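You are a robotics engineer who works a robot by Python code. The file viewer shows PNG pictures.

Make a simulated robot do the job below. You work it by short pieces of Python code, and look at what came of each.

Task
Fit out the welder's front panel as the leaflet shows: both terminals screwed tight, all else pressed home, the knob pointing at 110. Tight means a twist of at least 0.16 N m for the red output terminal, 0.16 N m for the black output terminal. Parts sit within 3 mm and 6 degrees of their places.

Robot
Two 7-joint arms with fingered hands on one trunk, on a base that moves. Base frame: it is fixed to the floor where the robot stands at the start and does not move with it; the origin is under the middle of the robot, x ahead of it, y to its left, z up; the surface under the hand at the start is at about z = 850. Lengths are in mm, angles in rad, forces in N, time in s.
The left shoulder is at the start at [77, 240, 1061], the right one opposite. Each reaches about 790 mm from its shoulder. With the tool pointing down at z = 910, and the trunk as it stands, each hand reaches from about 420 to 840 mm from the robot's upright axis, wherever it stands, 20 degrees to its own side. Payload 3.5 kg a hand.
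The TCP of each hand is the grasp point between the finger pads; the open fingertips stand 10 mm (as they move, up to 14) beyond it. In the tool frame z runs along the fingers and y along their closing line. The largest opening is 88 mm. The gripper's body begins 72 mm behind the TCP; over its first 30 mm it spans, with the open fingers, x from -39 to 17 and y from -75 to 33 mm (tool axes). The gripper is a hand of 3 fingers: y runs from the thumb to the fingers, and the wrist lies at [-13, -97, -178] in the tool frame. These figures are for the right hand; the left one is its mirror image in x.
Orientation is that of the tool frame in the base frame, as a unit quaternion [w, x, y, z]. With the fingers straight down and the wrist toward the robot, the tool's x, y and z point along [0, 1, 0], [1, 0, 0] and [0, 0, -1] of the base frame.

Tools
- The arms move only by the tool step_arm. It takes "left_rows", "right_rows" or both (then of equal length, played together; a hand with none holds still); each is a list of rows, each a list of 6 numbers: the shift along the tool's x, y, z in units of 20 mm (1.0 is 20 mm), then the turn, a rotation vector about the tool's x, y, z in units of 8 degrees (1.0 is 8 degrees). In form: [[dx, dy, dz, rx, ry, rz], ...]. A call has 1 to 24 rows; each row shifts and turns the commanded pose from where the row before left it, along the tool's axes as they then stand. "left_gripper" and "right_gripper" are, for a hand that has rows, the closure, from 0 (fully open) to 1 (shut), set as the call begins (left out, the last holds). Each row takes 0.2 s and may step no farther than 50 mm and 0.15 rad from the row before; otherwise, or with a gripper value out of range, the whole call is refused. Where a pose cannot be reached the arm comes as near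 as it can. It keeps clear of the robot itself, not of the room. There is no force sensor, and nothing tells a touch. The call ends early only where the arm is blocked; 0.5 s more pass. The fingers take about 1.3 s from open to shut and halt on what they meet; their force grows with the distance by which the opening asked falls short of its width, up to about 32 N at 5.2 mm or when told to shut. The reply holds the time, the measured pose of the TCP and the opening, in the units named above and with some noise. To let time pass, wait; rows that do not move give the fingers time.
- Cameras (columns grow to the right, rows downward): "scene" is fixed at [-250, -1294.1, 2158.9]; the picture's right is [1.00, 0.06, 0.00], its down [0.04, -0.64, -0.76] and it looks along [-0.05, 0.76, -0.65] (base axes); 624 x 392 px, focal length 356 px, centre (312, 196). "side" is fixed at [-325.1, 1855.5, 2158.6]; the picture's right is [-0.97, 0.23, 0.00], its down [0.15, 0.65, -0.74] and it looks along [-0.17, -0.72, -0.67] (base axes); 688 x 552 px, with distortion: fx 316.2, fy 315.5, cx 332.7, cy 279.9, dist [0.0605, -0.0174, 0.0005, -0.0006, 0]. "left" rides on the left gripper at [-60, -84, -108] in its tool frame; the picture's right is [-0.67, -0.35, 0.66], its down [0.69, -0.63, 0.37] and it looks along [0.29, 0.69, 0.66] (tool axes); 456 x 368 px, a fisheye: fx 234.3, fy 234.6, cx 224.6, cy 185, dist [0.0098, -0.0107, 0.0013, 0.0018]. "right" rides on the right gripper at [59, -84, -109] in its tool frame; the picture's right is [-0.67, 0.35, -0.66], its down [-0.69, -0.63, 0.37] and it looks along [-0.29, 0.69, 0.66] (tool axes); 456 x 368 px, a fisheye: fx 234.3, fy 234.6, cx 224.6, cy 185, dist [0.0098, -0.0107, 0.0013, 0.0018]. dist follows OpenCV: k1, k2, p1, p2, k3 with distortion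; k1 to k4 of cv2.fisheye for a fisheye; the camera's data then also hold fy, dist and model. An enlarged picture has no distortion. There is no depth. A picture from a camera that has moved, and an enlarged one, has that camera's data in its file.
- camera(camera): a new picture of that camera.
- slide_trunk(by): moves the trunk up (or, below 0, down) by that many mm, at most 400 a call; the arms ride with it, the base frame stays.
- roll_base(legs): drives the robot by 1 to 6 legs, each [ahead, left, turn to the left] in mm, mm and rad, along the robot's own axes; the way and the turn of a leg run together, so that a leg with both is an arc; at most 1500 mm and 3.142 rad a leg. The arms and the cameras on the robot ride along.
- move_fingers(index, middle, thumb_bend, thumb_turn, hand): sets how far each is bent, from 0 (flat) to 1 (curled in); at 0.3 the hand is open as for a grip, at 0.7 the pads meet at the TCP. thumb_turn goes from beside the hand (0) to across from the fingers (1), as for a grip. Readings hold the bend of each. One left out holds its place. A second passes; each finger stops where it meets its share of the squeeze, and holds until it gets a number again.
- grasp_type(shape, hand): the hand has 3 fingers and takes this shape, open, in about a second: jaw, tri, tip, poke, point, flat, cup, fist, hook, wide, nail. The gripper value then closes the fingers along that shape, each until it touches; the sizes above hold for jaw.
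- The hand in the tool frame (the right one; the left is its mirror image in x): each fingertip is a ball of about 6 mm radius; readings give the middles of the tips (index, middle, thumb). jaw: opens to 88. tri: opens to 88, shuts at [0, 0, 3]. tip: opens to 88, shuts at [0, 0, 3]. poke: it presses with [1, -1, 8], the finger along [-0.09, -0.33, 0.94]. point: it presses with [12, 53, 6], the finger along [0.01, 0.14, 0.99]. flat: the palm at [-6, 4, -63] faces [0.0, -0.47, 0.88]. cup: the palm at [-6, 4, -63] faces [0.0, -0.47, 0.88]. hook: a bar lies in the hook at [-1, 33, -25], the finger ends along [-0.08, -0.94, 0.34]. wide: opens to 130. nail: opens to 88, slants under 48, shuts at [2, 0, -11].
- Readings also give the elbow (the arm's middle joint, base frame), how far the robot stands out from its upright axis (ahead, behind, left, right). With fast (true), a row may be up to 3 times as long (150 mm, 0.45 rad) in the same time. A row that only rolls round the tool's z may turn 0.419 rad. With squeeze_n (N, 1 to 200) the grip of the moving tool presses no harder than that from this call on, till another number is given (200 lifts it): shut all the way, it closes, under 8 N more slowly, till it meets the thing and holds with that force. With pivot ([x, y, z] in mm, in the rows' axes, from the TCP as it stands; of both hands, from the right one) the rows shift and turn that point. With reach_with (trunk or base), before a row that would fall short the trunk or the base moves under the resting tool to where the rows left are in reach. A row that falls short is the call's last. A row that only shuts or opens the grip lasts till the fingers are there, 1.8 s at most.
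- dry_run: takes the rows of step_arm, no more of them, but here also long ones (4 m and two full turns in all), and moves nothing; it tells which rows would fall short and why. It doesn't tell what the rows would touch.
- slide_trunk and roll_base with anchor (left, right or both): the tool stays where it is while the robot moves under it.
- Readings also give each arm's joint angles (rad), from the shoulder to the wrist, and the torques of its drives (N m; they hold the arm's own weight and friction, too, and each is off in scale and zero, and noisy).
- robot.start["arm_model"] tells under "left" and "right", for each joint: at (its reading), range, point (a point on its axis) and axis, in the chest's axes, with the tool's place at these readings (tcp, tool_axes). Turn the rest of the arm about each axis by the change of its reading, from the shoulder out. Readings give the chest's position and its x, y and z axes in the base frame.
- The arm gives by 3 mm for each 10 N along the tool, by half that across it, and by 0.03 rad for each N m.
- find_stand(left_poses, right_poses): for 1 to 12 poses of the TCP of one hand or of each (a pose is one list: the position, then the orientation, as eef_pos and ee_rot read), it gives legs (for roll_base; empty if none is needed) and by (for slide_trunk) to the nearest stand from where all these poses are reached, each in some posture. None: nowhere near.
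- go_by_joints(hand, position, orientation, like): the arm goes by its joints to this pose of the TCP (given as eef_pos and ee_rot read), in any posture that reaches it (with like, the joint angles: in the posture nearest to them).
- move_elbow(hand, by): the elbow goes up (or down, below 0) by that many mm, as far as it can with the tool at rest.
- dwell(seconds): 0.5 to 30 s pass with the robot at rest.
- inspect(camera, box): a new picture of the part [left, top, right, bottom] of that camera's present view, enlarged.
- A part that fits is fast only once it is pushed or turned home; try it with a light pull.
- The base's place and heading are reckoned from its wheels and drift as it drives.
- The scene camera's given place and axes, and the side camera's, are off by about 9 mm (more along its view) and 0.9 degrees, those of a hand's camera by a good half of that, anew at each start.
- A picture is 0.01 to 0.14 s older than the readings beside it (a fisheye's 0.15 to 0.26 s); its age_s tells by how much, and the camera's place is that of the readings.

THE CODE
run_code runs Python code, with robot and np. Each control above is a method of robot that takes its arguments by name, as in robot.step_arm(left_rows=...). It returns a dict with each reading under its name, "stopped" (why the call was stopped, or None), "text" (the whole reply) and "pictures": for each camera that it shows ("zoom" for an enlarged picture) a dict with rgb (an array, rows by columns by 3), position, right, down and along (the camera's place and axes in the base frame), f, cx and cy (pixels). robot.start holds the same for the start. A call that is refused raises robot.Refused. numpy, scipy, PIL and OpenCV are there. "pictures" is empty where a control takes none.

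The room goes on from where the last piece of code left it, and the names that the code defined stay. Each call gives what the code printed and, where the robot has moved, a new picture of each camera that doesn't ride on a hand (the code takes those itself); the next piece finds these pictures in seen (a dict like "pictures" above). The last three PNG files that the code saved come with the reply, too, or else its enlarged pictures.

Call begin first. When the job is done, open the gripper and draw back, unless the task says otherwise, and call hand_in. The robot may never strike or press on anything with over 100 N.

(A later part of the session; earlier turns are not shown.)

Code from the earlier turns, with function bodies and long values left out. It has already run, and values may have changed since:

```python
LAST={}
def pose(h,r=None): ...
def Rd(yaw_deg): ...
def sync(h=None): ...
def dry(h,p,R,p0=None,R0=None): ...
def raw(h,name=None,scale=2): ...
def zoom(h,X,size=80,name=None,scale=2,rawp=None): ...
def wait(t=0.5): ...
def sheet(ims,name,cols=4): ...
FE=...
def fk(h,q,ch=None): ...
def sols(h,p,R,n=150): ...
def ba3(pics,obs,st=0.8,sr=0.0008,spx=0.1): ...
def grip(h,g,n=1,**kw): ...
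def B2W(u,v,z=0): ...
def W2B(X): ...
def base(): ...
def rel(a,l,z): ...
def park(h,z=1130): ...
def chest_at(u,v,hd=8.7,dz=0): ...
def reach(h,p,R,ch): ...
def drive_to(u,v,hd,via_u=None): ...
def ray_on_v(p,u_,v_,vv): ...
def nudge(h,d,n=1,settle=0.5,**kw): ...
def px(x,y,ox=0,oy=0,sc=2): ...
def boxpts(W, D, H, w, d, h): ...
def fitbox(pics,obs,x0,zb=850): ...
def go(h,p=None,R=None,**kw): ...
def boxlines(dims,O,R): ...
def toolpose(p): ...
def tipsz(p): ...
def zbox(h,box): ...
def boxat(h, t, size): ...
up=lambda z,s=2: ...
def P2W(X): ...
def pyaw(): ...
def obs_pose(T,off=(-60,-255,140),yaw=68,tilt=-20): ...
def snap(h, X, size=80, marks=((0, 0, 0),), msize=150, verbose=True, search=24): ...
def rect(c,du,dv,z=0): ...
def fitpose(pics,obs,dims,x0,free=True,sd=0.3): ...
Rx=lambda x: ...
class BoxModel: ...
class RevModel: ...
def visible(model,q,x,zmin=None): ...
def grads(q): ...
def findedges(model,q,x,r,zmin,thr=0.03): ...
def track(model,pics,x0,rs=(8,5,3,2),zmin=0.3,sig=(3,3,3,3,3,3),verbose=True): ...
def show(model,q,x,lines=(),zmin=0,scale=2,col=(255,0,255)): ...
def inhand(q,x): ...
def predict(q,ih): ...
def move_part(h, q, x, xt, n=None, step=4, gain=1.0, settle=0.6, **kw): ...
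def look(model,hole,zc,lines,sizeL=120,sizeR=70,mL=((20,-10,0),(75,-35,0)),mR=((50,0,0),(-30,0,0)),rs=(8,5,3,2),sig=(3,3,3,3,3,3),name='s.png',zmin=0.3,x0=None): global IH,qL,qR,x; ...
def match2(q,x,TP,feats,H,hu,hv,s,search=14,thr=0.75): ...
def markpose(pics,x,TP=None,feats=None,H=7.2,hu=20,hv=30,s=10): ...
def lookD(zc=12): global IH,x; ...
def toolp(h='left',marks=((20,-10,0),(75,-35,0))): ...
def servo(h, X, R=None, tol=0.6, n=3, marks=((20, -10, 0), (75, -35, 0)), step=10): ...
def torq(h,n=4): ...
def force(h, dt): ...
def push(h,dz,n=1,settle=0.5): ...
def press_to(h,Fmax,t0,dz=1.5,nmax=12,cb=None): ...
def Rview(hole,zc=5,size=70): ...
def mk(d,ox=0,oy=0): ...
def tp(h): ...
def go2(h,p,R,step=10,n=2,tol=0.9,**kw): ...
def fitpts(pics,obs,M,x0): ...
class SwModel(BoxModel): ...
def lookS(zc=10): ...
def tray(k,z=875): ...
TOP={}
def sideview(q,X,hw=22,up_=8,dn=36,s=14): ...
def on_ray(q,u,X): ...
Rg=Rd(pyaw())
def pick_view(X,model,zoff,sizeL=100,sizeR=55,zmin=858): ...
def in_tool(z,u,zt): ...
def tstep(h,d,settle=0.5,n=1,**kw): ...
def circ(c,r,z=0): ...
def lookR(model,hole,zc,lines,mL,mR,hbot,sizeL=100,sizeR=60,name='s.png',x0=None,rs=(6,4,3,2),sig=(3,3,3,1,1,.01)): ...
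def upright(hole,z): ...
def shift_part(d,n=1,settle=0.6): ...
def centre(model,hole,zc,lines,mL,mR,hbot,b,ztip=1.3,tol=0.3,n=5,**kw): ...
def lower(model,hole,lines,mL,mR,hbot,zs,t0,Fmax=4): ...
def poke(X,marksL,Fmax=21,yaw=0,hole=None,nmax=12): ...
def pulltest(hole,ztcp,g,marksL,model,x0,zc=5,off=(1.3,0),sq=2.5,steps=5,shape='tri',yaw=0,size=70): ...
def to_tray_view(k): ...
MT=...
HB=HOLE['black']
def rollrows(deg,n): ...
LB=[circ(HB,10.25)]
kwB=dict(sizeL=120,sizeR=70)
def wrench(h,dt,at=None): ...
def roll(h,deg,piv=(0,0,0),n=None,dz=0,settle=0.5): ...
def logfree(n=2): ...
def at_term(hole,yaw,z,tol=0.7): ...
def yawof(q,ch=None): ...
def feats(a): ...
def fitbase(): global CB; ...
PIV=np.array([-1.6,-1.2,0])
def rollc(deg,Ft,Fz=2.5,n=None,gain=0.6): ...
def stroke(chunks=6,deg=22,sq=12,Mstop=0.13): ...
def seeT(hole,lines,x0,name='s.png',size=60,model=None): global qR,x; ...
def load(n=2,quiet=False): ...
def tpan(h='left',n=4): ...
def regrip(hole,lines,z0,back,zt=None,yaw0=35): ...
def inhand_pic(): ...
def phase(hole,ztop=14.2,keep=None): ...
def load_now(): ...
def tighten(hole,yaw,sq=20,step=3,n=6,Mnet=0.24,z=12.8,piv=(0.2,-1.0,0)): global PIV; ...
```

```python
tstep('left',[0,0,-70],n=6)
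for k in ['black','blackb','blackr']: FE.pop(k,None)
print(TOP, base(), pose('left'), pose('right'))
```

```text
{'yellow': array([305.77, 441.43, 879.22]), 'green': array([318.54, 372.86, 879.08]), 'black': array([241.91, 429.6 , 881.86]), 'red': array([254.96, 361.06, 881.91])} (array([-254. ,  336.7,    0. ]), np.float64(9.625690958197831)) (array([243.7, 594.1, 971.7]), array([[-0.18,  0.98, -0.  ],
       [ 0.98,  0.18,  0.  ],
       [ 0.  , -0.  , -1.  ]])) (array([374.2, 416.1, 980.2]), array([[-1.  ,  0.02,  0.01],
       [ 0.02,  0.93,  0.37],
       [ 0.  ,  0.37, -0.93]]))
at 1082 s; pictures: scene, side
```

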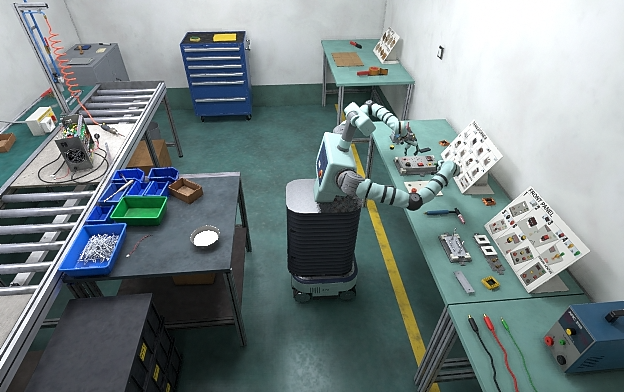

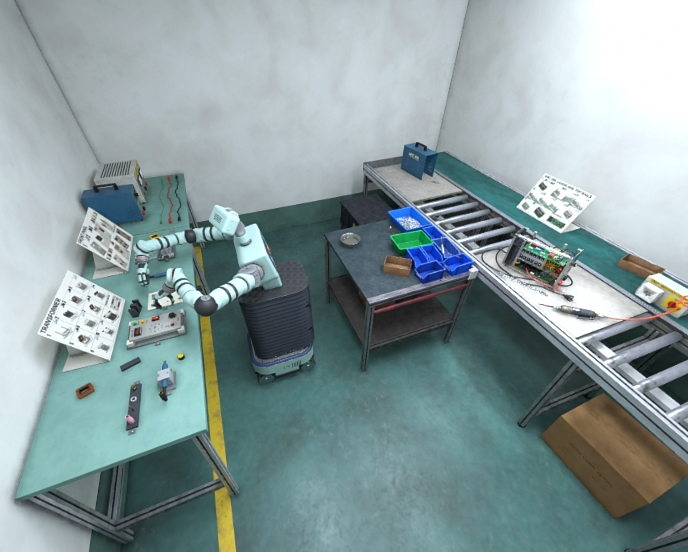

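```python
print(Rg, np.degrees(np.arctan2(Rg[1,1],Rg[0,1])))
to_tray_view('red')
G=TOP['red']+[0,0,-2.3]-Rg@[0.3,-1,0]
sync('left'); print(dry('left',G+[0,0,90],Rg)['text'][:200])
go('left',G+[0,0,90],Rg,grip=0.45); print(LAST['left_joint angles'])
go2('left',G+[0,0,22],Rg)
zl,zr=pick_view(TOP['red'],MT,15,sizeL=130,sizeR=70)
```

```text
[[-0.19  0.98  0.  ]
 [ 0.98  0.19  0.  ]
 [ 0.    0.   -1.  ]] 10.75
every row is in reach
right fingertips at the last pose, as now bent (base frame): [[315.0, 191.0, 1
right at [317.1 179.9 938.5] err [ 0.91  2.72 -0.53] [ 0.16  0.21 -0.22] w 17.1
[  36.15 -134.62 1014.2 ]
every row is in reach
left fingertips at the last pose, as now bent (base frame): [[285.0, 360.0, 968.0], [282.0, 374.0, 968.0], [228.0, 356.0, 968.0]]
left at [257.3 356.4 971.2] err [ 1.3  -4.55  1.59] [-0.15 -0.18 -0.2 ] w 47.3
[2.093, 0.572, -1.442, 1.763, 1.789, -1.787, 2.26]
left off by [-0.31 -0.97 -0.72]
at 1093 s; pictures: scene, side, s.png
```

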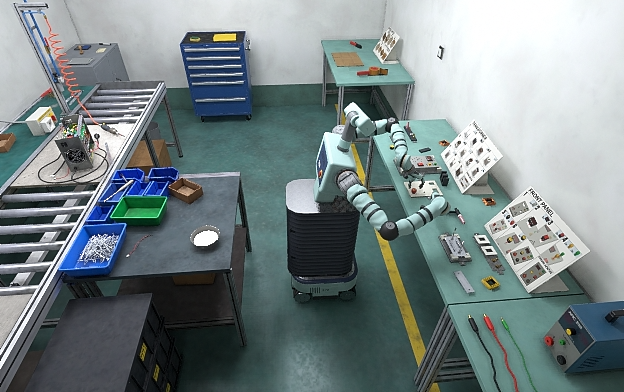

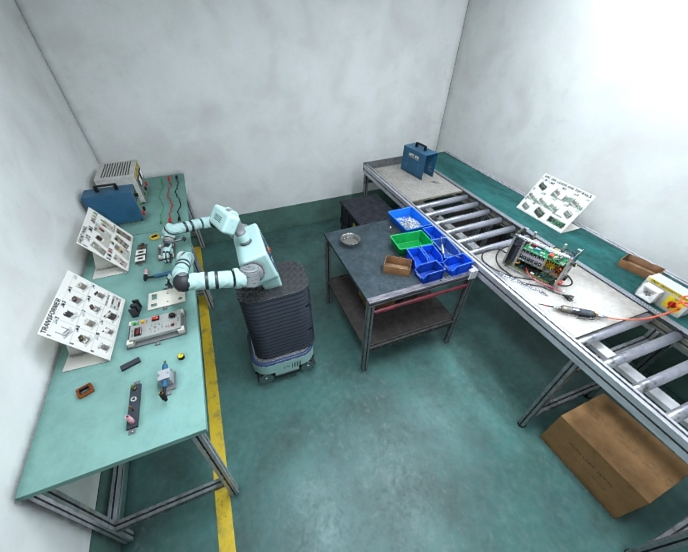

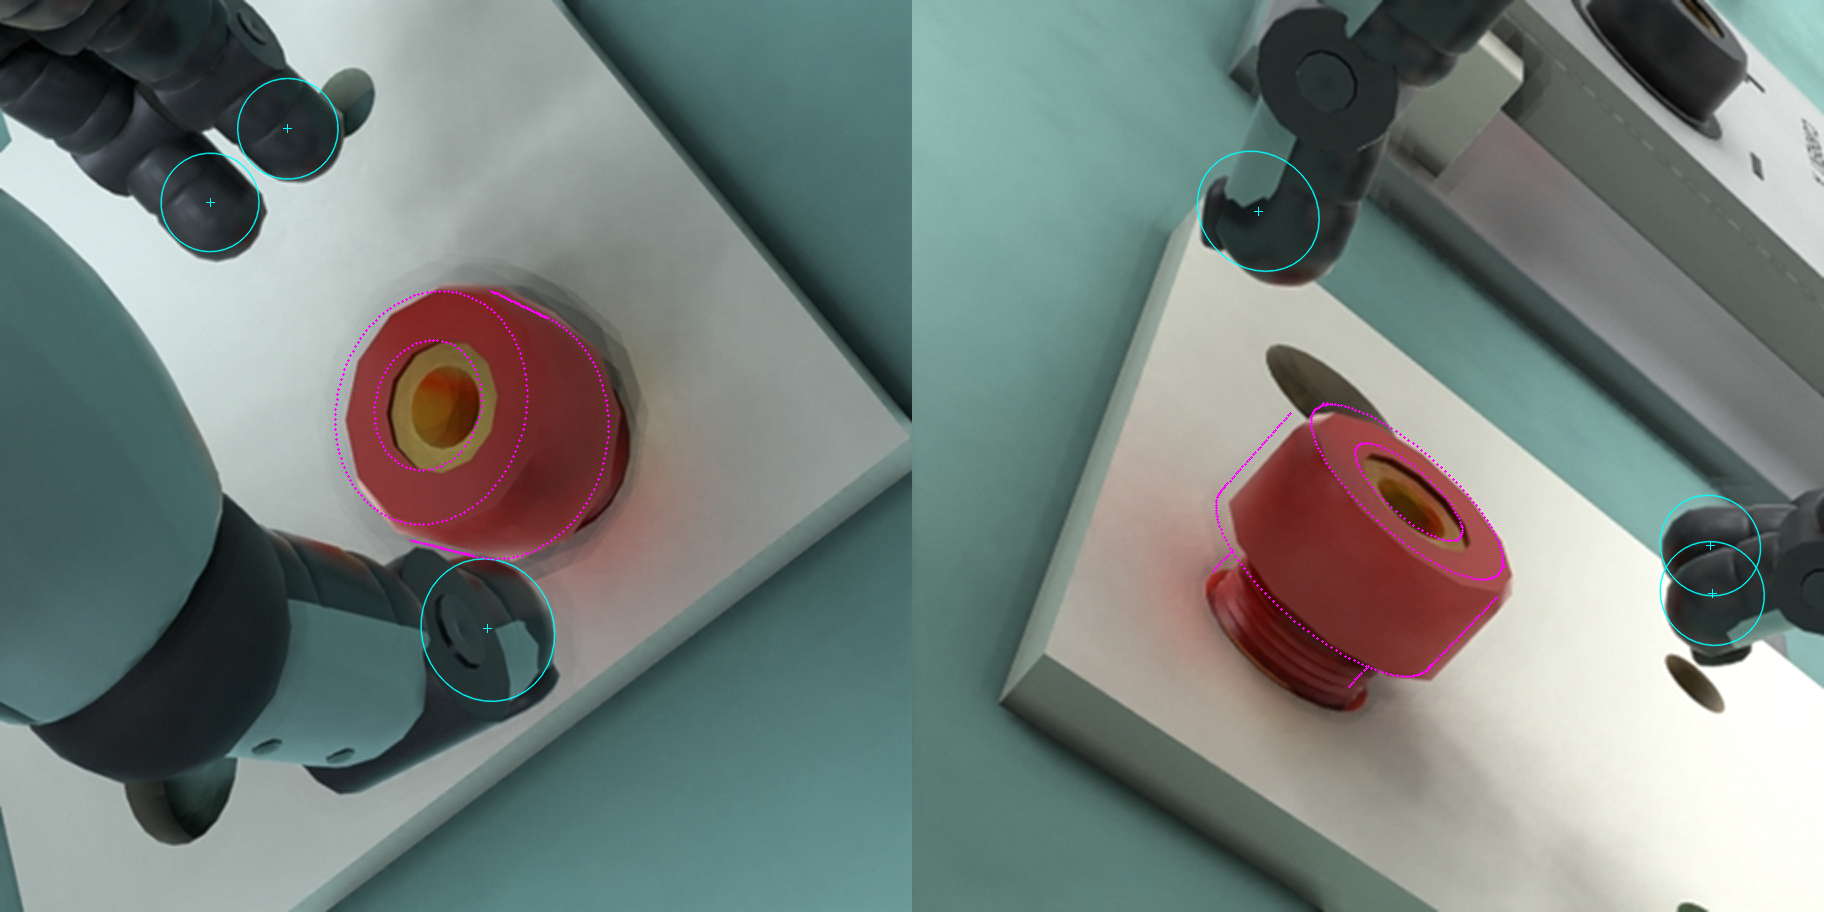

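```python
xr=track(MT,[zl,zr],np.r_[TOP['red']-[0,0,15],0,0,0],zmin=858.5,sig=(3,3,3,.01,.01,.01)); print(xr)
t,R=toolpose(zl); print('in tool',R.T@(xr[:3]-t))
G=xr[:3]+[0,0,15-3.0]-Rg@[0.0,-1,0]
go2('left',G,Rg,step=6)
zl,zr=pick_view(xr[:3]+[0,0,15],MT,15,sizeL=130,sizeR=70)
xr2=track(MT,[zl,zr],xr,zmin=858.5,sig=(3,3,3,.01,.01,.01)); t,R=toolpose(zl); print('in tool',R.T@(xr2[:3]-t))
```

```text
pts [140, 290] med px 0.48
[256.2  361.54 866.28   0.     0.     0.  ]
in tool [ 2.08  0.93 34.79]
left off by [-0.59  0.03  0.45]
pts [92, 287] med px 0.45
in tool [-0.8  -0.23 12.28]
at 1095 s; pictures: scene, side, s.png
```

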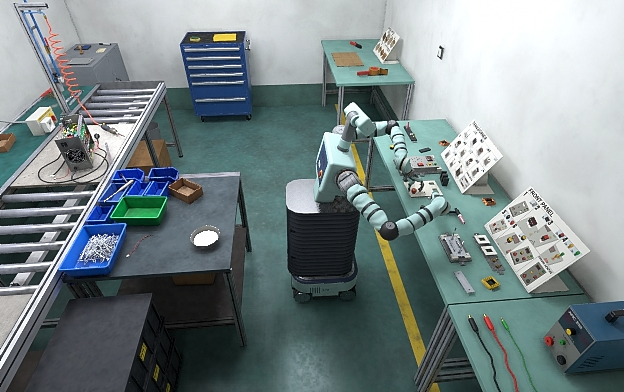

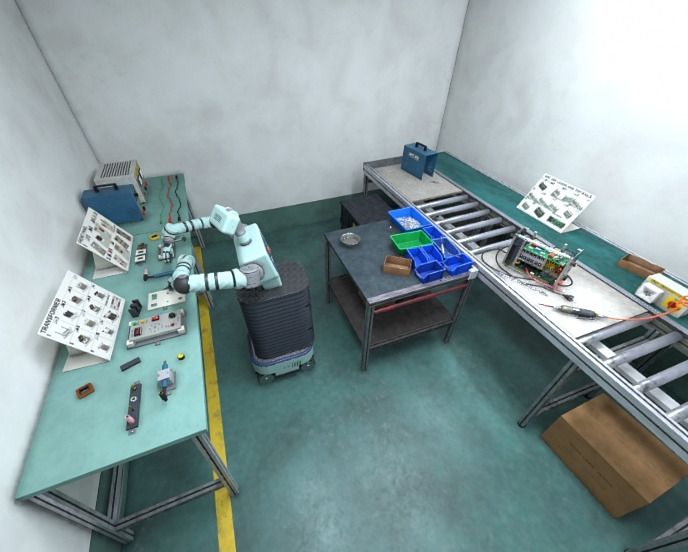

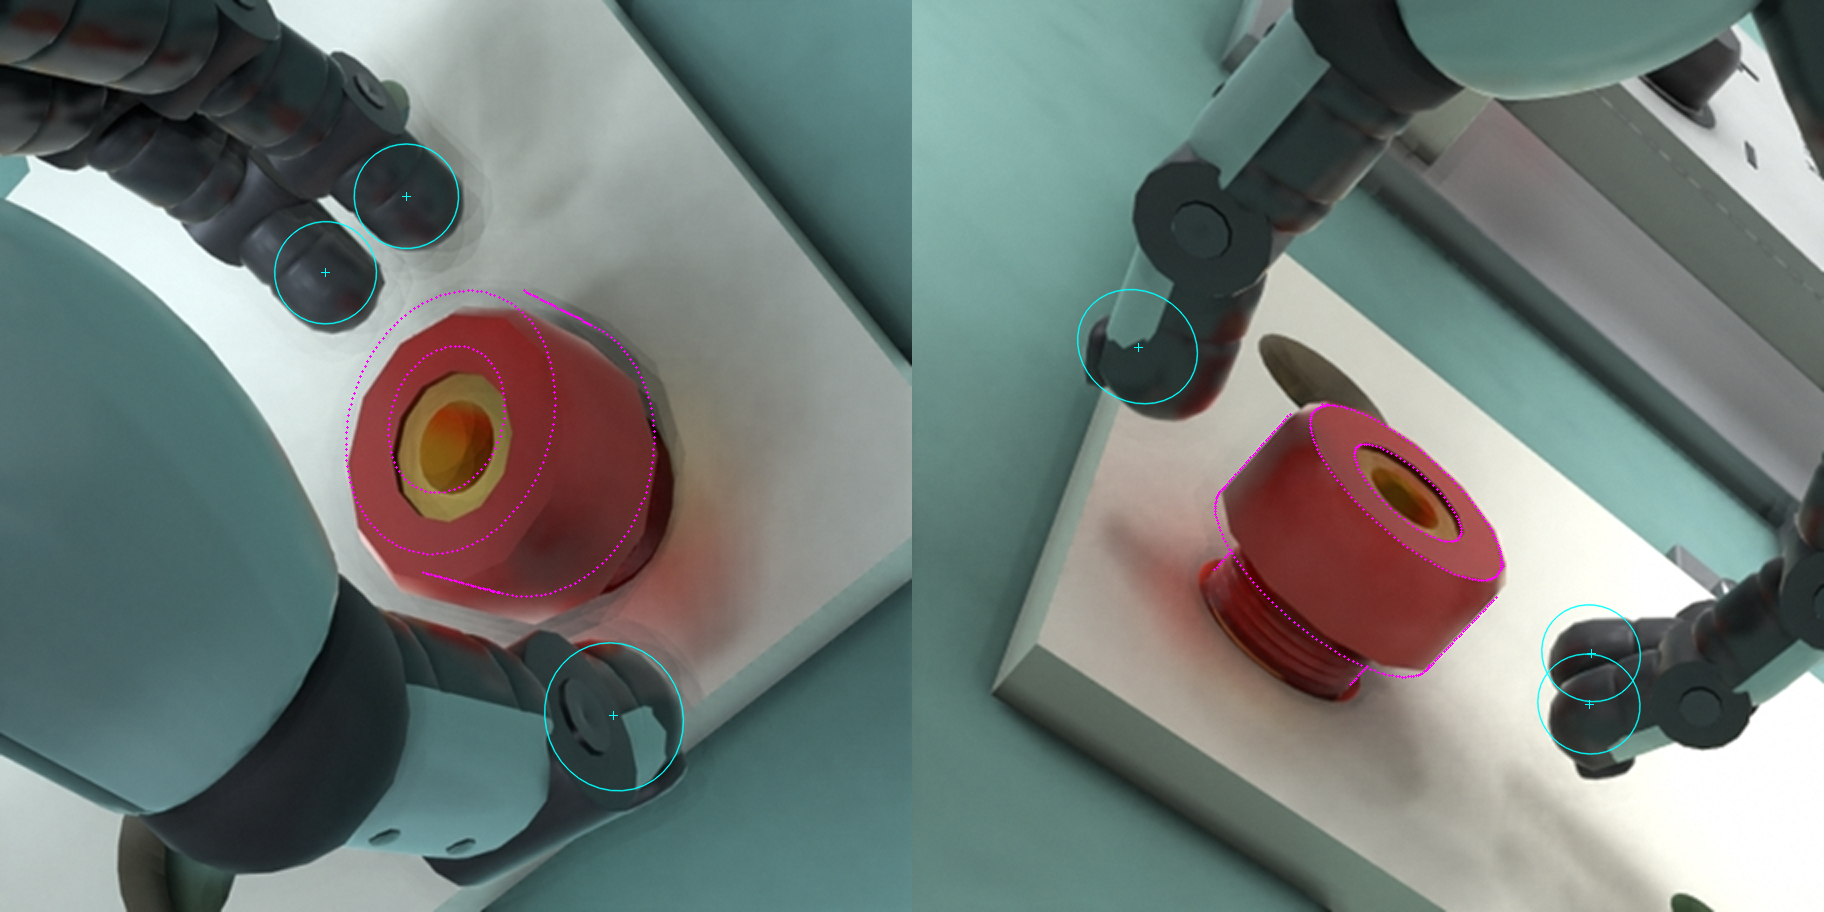

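```python
c=in_tool(zl,(452/2,447/2),-2.6); print(c)
tstep('left',[c[0]-(-0.3),c[1]-(-1),0],n=1)
zl=zoom('left',xr[:3]+[0,0,15],130); t,R=toolpose(zl)
xr2=track(MT,[zl],np.r_[t+R@[-0.3,-1,12.3],0,0,0],rs=(14,8,5,3),zmin=858.5,sig=(3,3,.01,.01,.01,.01)); print('in tool',R.T@(xr2[:3]-t))
grip('left',1.0,squeeze_n=12); wait(0.5); print(LAST['left_width'],LAST['left_fingertips'])
tstep('left',[0,0,-20],n=4); print(LAST['left_width'])
tstep('left',[0,0,-40],n=3); print(LAST['left_width'],LAST['left_fingertips'])
t,R=pose('left'); zl,zr=pick_view(t+R@[-0.5,-1,-2.6],MT,15,sizeL=130,sizeR=70)
```

```text
[-0.37 -3.33 -2.6 ]
pts [310] med px 0.57
in tool [-0.84 -0.35 12.3 ]
23.7 [[-7.6, 17.7, 3.6], [7.7, 16.9, 3.2], [-0.1, -17.4, 2.3]]
22.8
22.1 [[-7.7, 17.0, 3.4], [7.7, 16.9, 3.2], [0.8, -18.7, 1.8]]
at 1101 s; pictures: scene, side, s.png
```

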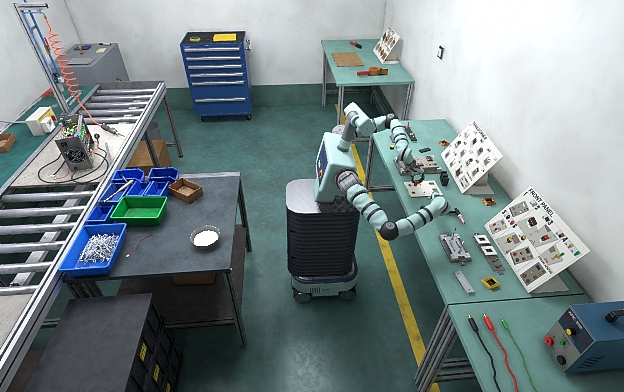

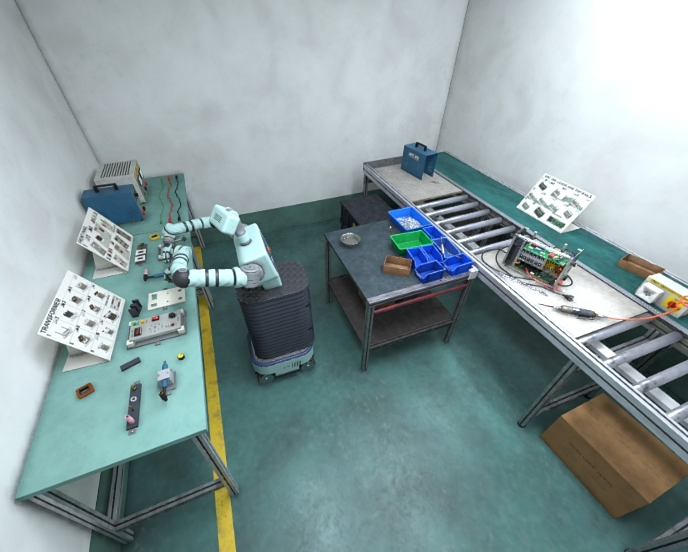

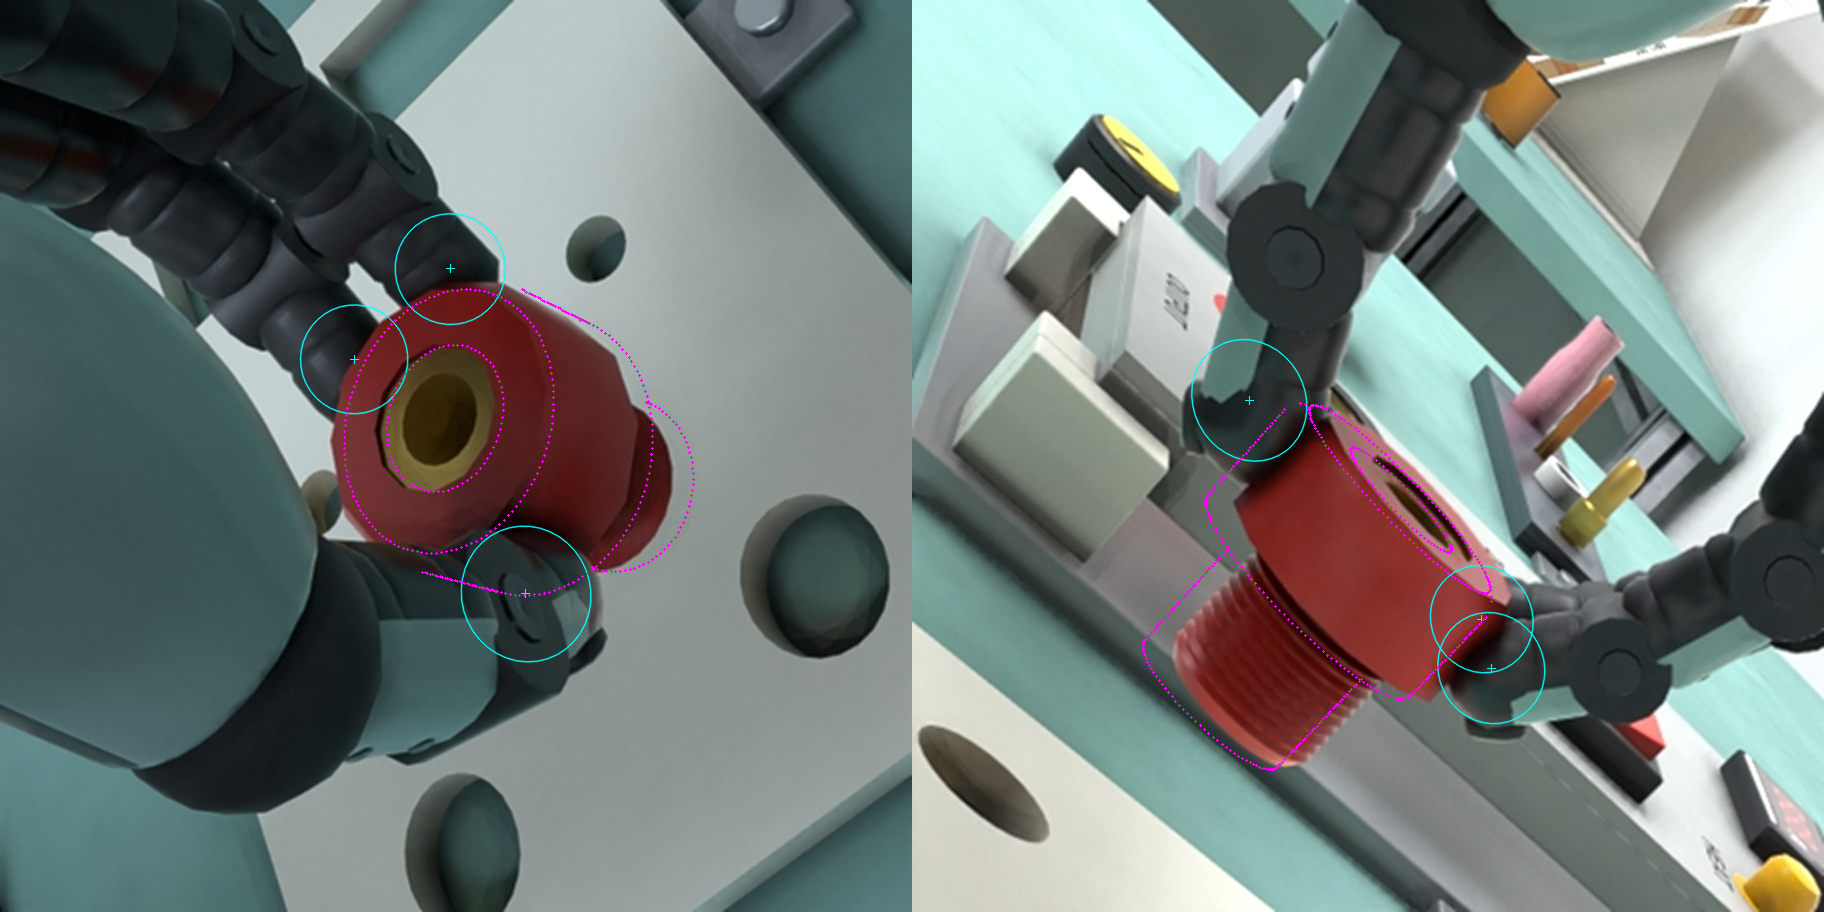

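```python
HR=np.array([-78.,32,0]); LR=[circ(HR,10.25)]
go('left',pose('left')[0]*[1,1,0]+[0,0,985],quiet=True)
Ry=Rd(pyaw()+10); sync('left'); print(dry('left',P2W(HR+[0,0,95]),Ry)['text'][:60])
go('left',P2W(HR+[0,0,95]),Ry,step=20); go2('left',P2W(HR+[1,1,45]),Ry); print(LAST['left_joint angles'],LAST['left_width'])
p,R=obs_pose(P2W(HR+[0,0,15]),off=(25,-315,150),yaw=78,tilt=-22)
go('right',pose('right')[0]*[1,1,0]+[0,0,1020],quiet=True); sync(); print(dry('right',p*[1,1,0]+[0,0,1020],R)['text'][:60])
go('right',p*[1,1,0]+[0,0,1020],R,step=30,quiet=True); go('right',p,R); wait(0.5)
for d in (130,-50): print(d,robot.dry_run(left_rows=rollrows(d,20))['text'][:200])
rp=raw('left'); rr=raw('right')
zl=zoom('left',P2W(HR+[0,0,10]),130,rawp=rp); zr=zoom('right',P2W(HR+[0,0,20]),100,rawp=rr)
sheet([rp['rgb'],rr['rgb'],zl['rgb'],zr['rgb']],'a.png',2)
```

```text
every row is in reach
left fingertips at the last pose, as n
left at [227.7 661.2 983.3] err [-2.78  1.91 -2.52] [ 0.44 -0.17  0.03] w 20.4
left off by [-0.39  0.   -0.33]
[1.765, 1.454, -1.382, 2.161, 1.583, -1.541, 1.868] 22.3
every row is in reach
right fingertips at the last pose, as 
right at [372.9 475.6 989.8] err [-0.12  0.78 -1.69] [-0.1  -0.21 -0.07] w 17.1
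130 every row is in reach
left fingertips at the last pose, as now bent (base frame): [[220.0, 647.0, 932.0], [234.0, 644.0, 932.0], [237.0, 679.0, 932.0]]
-50 every row is in reach
left fingertips at the last pose, as now bent (base frame): [[243.0, 675.0, 932.0], [229.0, 678.0, 932.0], [225.0, 643.0, 932.0]]
at 1115 s; pictures: scene, side, a.png
```

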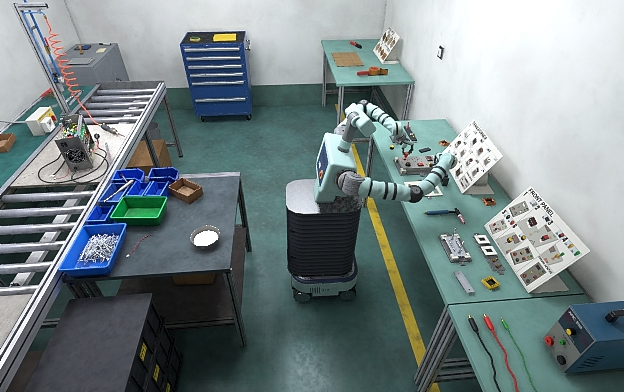

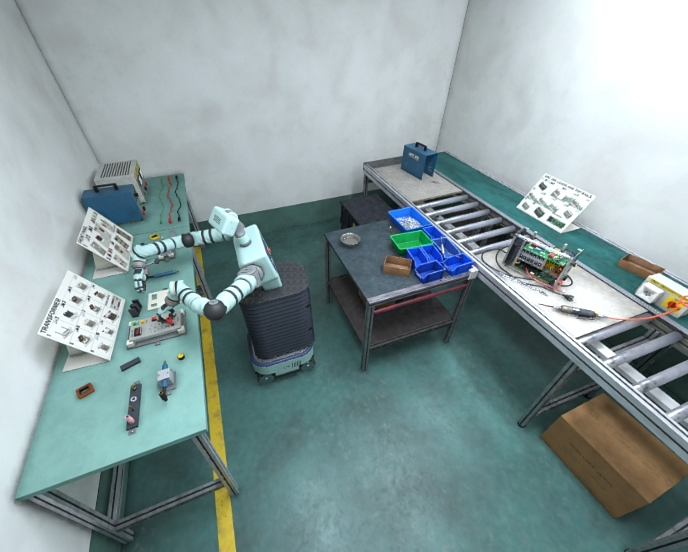

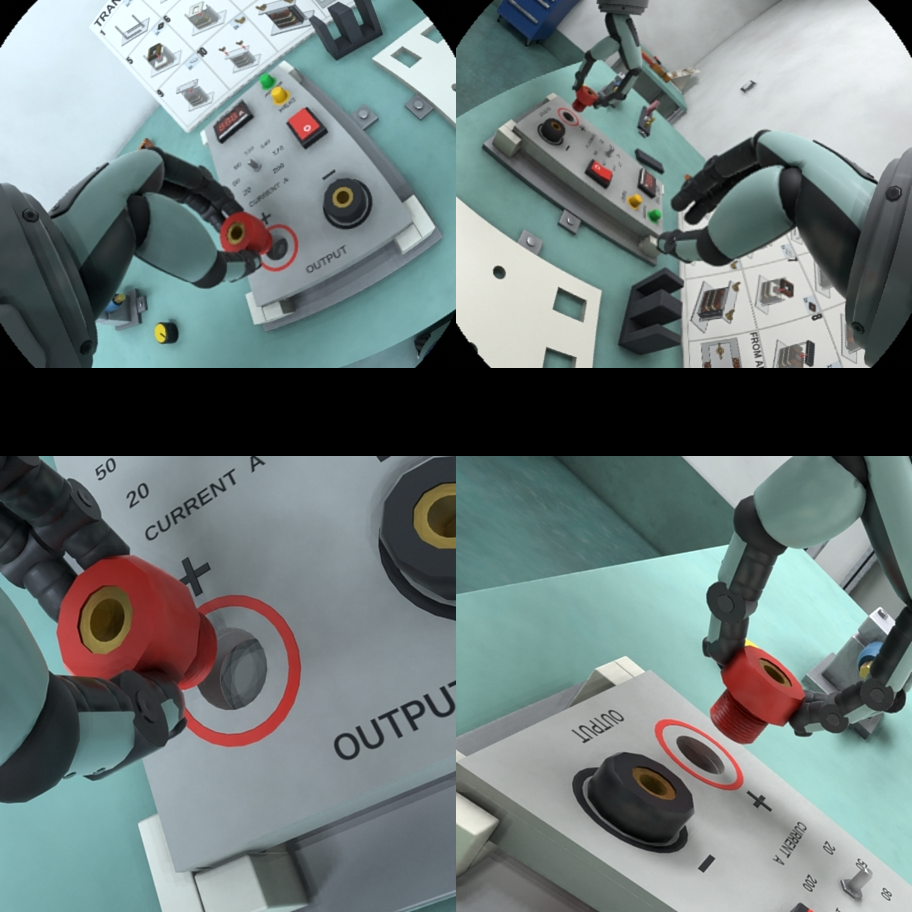

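```python
mLR=((-100,0,0),(0,10,0)); mRB=((20,10,0),(-70,10,0))
qL=snap('left',HR+[0,0,15],120,marks=mLR,msize=120); print(qL['tool'][0]-HR)
qR=snap('right',HR+[0,0,20],70,marks=mRB,msize=100)
t,R=qL['tool']
x0=np.r_[t+R@[-0.5,-0.3,12.3],0,0,0]
x=track(MT,[qL,qR],x0,rs=(12,8,5,3,2),sig=(3,3,3,3,3,.01))
print(x[:3]-HR,x[3:]); IH=inhand(qL,x); print(IH[0])
sheet([show(MT,q,x,LR) for q in (qL,qR)],'a.png',2)
if np.abs(x[3:5]).max()<5 and np.abs(x[:2]-HR[:2]).max()<5:
    move_part('left',qL,x,upright(HR,17+4.5),n=4)
    b=lookR(MT,HR,14,LR,mLR,mRB,17,**kwB)
    b=centre(MT,HR,12,LR,mLR,mRB,17,b,ztip=1.3,tol=0.45,**kwB)
```

```text
marks 17 rms 0.74 O [311.81 641.86 889.25] rot [ 0.04  0.01 10.65]
[ 2.38  3.24 46.38]
marks 33 rms 1.62 O [312.16 642.77 891.16] rot [-0.04 -0.06 10.56]
pts [245, 314] med px 0.45
[ 2.21  1.97 34.17] [ 0.43  0.45 -0.  ]
[-1.2  -0.3  12.22]
pts [258, 347] med px 0.57
rigid guess [ 0.   -0.67 21.64] [ 0.4   0.11 -0.  ] | fit [ 0.01 -0.56 21.56] [ 0.81  0.21 -0.  ] | tool [ 0.1   0.61 33.86] w 21.9
   tip [-0.06 -0.32  4.56] in hand [-1.09 -0.27 12.31]
pts [288, 323] med px 0.53
rigid guess [ 0.06 -0.72 18.62] [ 0.84  0.2  -0.01] | fit [-0.07 -0.94 18.44] [-0.61  0.96 -0.01] | tool [ 0.15  0.44 30.93] w 21.1
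   tip [-0.36 -1.12  1.45] in hand [-1.28 -0.44 12.49]
pts [282, 321] med px 0.54
rigid guess [ 0.23  0.03 18.45] [-0.57  0.94  0.01] | fit [ 0.22  0.07 18.51] [1.55 0.86 0.01] | tool [ 0.45  1.39 30.94] w 21.3
   tip [-0.03  0.53  1.52] in hand [-1.24 -0.43 12.43]
pts [273, 321] med px 0.58
rigid guess [ 0.34  0.33 18.06] [1.53 0.89 0.  ] | fit [ 0.26 -0.3  18.27] [0.45 0.32 0.  ] | tool [ 0.57  1.66 30.49] w 22.3
   tip [ 0.16 -0.17  1.27] in hand [-1.85 -0.62 12.23]
at 1121 s; pictures: scene, side, a.png, s.png
```

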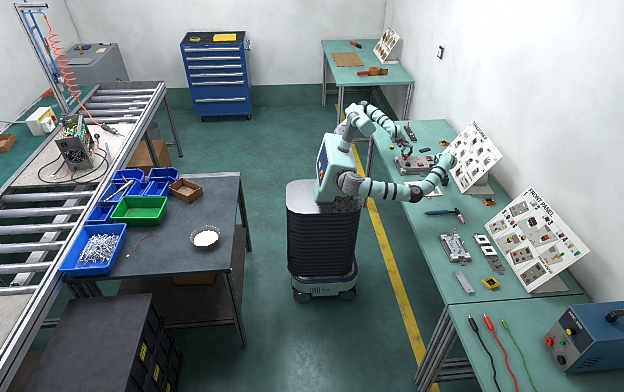

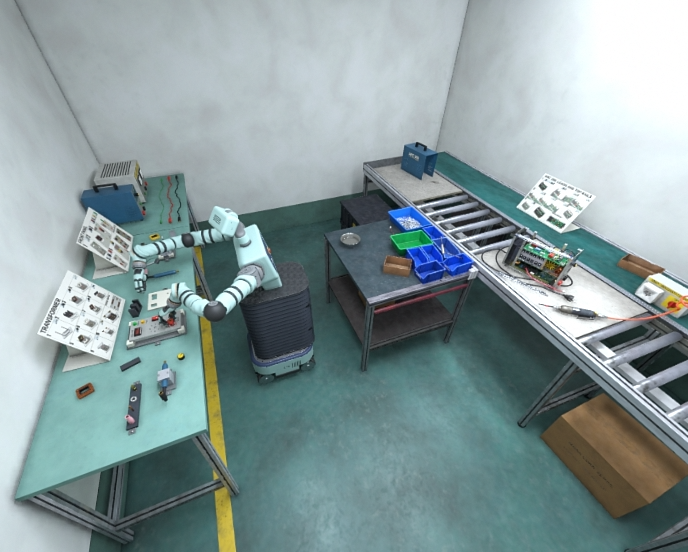

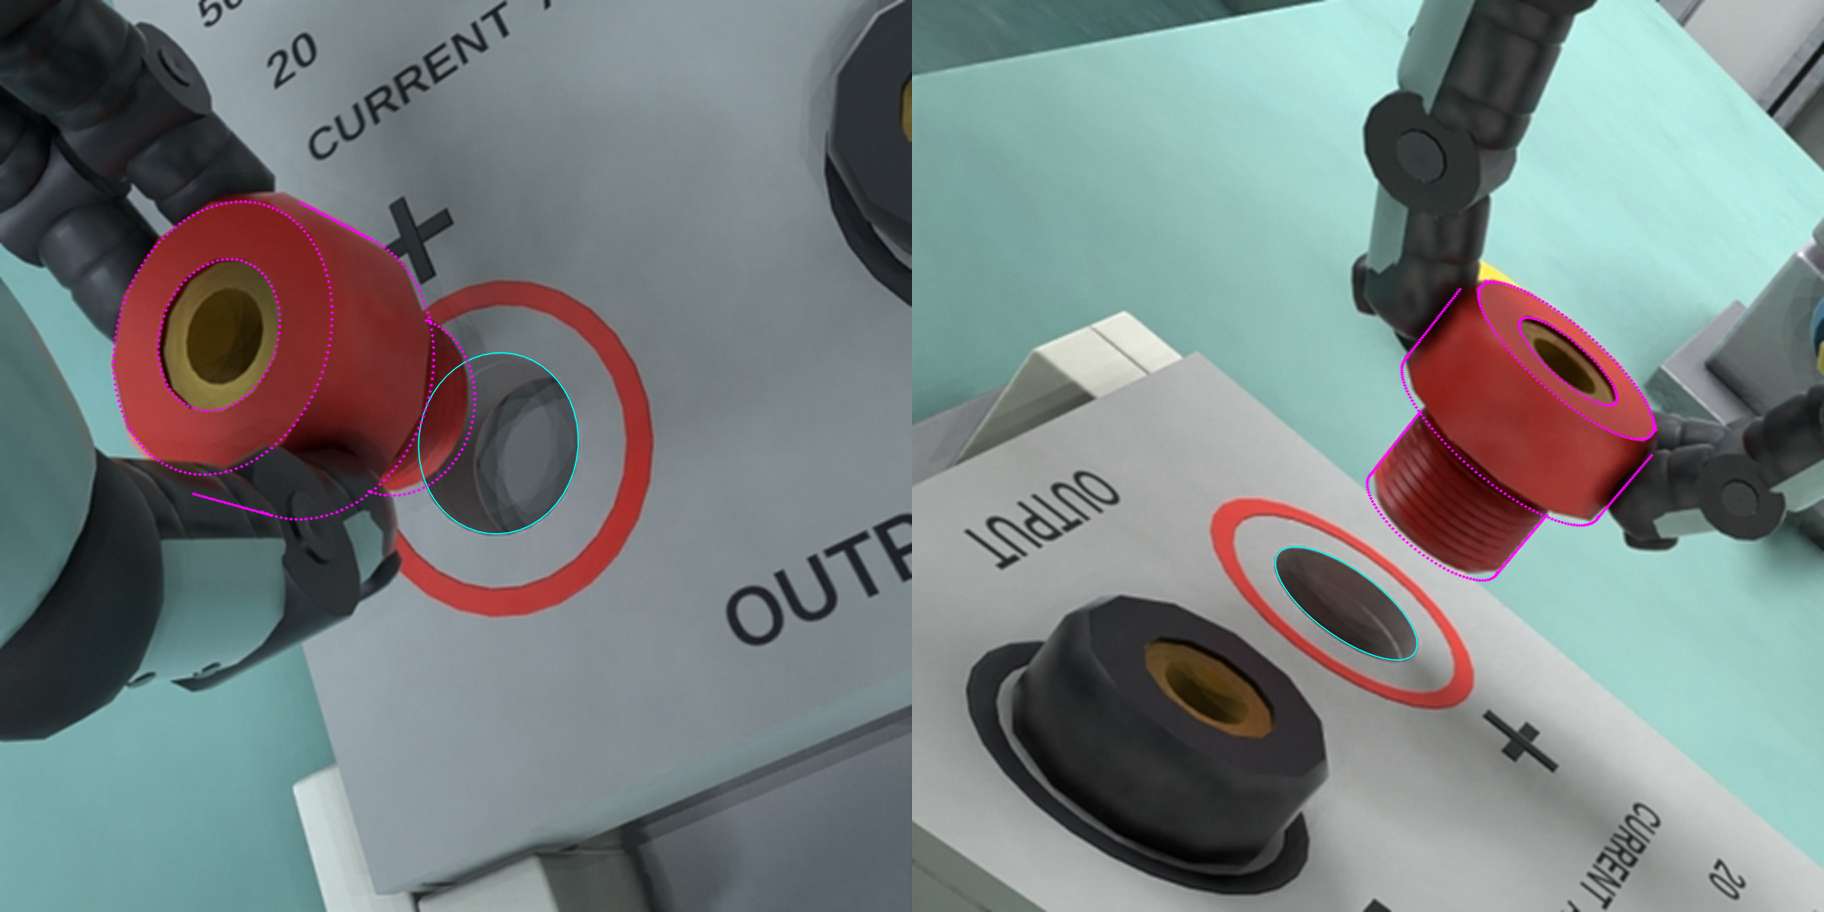

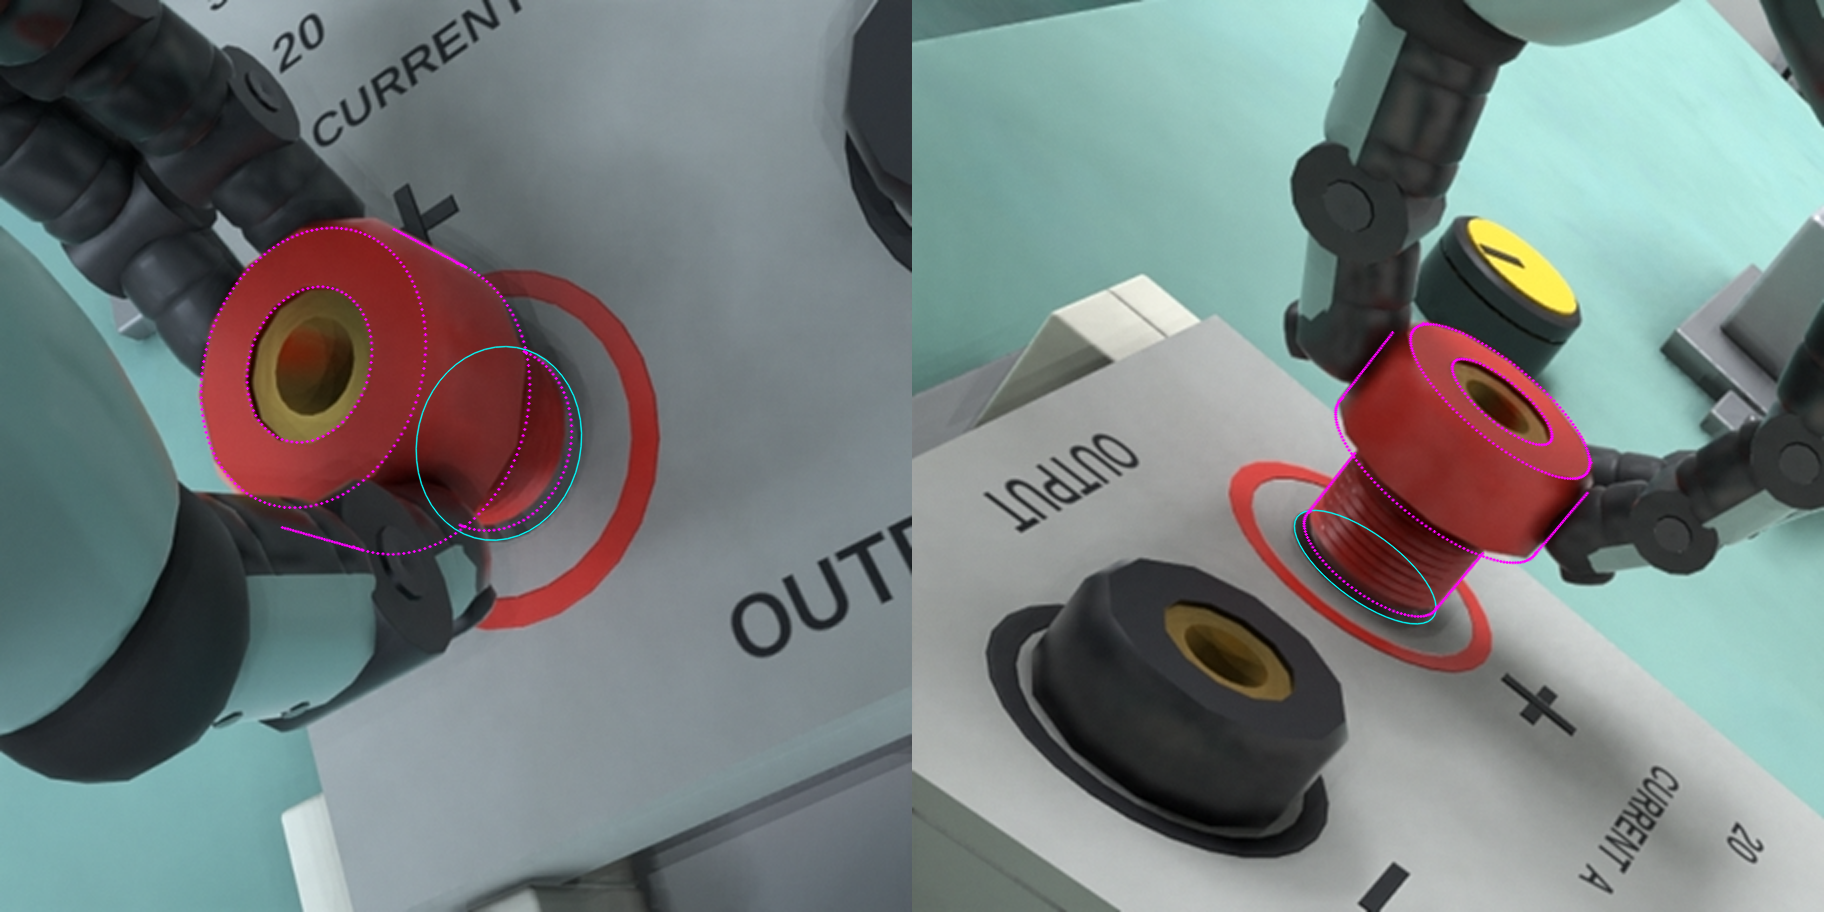

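```python
t0=torq('left',3); Ls=[]
for z in (15,12,9,6.5,4.5,2.5,2,2):
    d=HR+[0,0,z]-x[:3]; d[:2]*=0.5; d[2]=max(d[2],-3.2); shift_part(d,n=3); dt=torq('left',2)-t0; F=force('left',dt); print('F',F)
    lookR(MT,HR,10,LR,mLR,mRB,17,**kwB); Ls.append(qL['L'][0])
    if -F[2]>2: break
print(np.mean(Ls,0),np.std(Ls,0))
```

```text
F [-0.28 -0.03  0.3 ]
pts [265, 295] med px 0.46
rigid guess [ 0.14  0.12 14.3 ] [0.4  0.24 0.01] | fit [-0.11  0.28 14.59] [-0.29 -0.02  0.01] | tool [ 0.43  2.09 26.52] w 22.0
   tip [-0.11  0.19 -2.41] in hand [-1.64 -0.84 11.94]
F [-0.11 -0.07  0.05]
pts [264, 278] med px 0.44
rigid guess [-0.97  0.23 12.73] [-0.3  -0.05 -0.01] | fit [-0.6   0.08 12.64] [-0.31  0.47 -0.01] | tool [-0.43  2.03 24.67] w 22.0
   tip [-0.74 -0.01 -4.36] in hand [-1.85 -0.51 12.04]
F [-0.27  0.    0.18]
pts [262, 263] med px 0.43
rigid guess [0.45 0.11 9.46] [-0.31  0.5   0.  ] | fit [ 0.7  -0.35  9.29] [0.3 0.1 0. ] | tool [ 0.63  2.06 21.49] w 22.0
   tip [ 0.67 -0.26 -7.71] in hand [-2.34 -0.34 12.21]
F [-0.22 -0.    0.23]
pts [273, 237] med px 0.45
rigid guess [0.42 0.34 5.92] [ 0.3   0.07 -0.01] | fit [0.31 0.56 5.99] [ 0.26 -0.23 -0.01] | tool [ 0.35  2.75 18.13] w 21.4
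   tip [  0.38   0.64 -11.01] in hand [-2.1  -0.41 12.14]
F [-0.08 -0.46  0.24]
pts [267, 242] med px 0.45
rigid guess [ 0.25 -0.37  5.15] [ 0.25 -0.21 -0.02] | fit [ 0.28 -0.17  5.01] [ 0.3  -0.29 -0.02] | tool [ 0.29  1.81 17.29] w 21.4
   tip [  0.37  -0.08 -11.98] in hand [-1.9  -0.35 12.28]
F [-0.62 -0.67 -1.47]
pts [262, 265] med px 0.45
rigid guess [0.21 0.19 3.14] [ 0.3  -0.31 -0.04] | fit [0.27 0.25 3.39] [ 0.24 -0.47 -0.04] | tool [ 0.22  2.17 15.42] w 21.3
   tip [  0.41   0.32 -13.61] in hand [-1.86 -0.28 12.03]
F [-0.77 -1.08 -4.31]
pts [265, 266] med px 0.47
rigid guess [0.21 0.27 2.93] [ 0.24 -0.53 -0.08] | fit [0.32 0.28 3.36] [ 0.2  -0.64 -0.08] | tool [ 0.15  2.19 14.95] w 21.4
   tip [  0.51   0.34 -13.64] in hand [-1.87 -0.16 11.6 ]
[312.47 641.76 889.79] [0.36 0.26 0.16]
at 1139 s; pictures: scene, side, s.png
```

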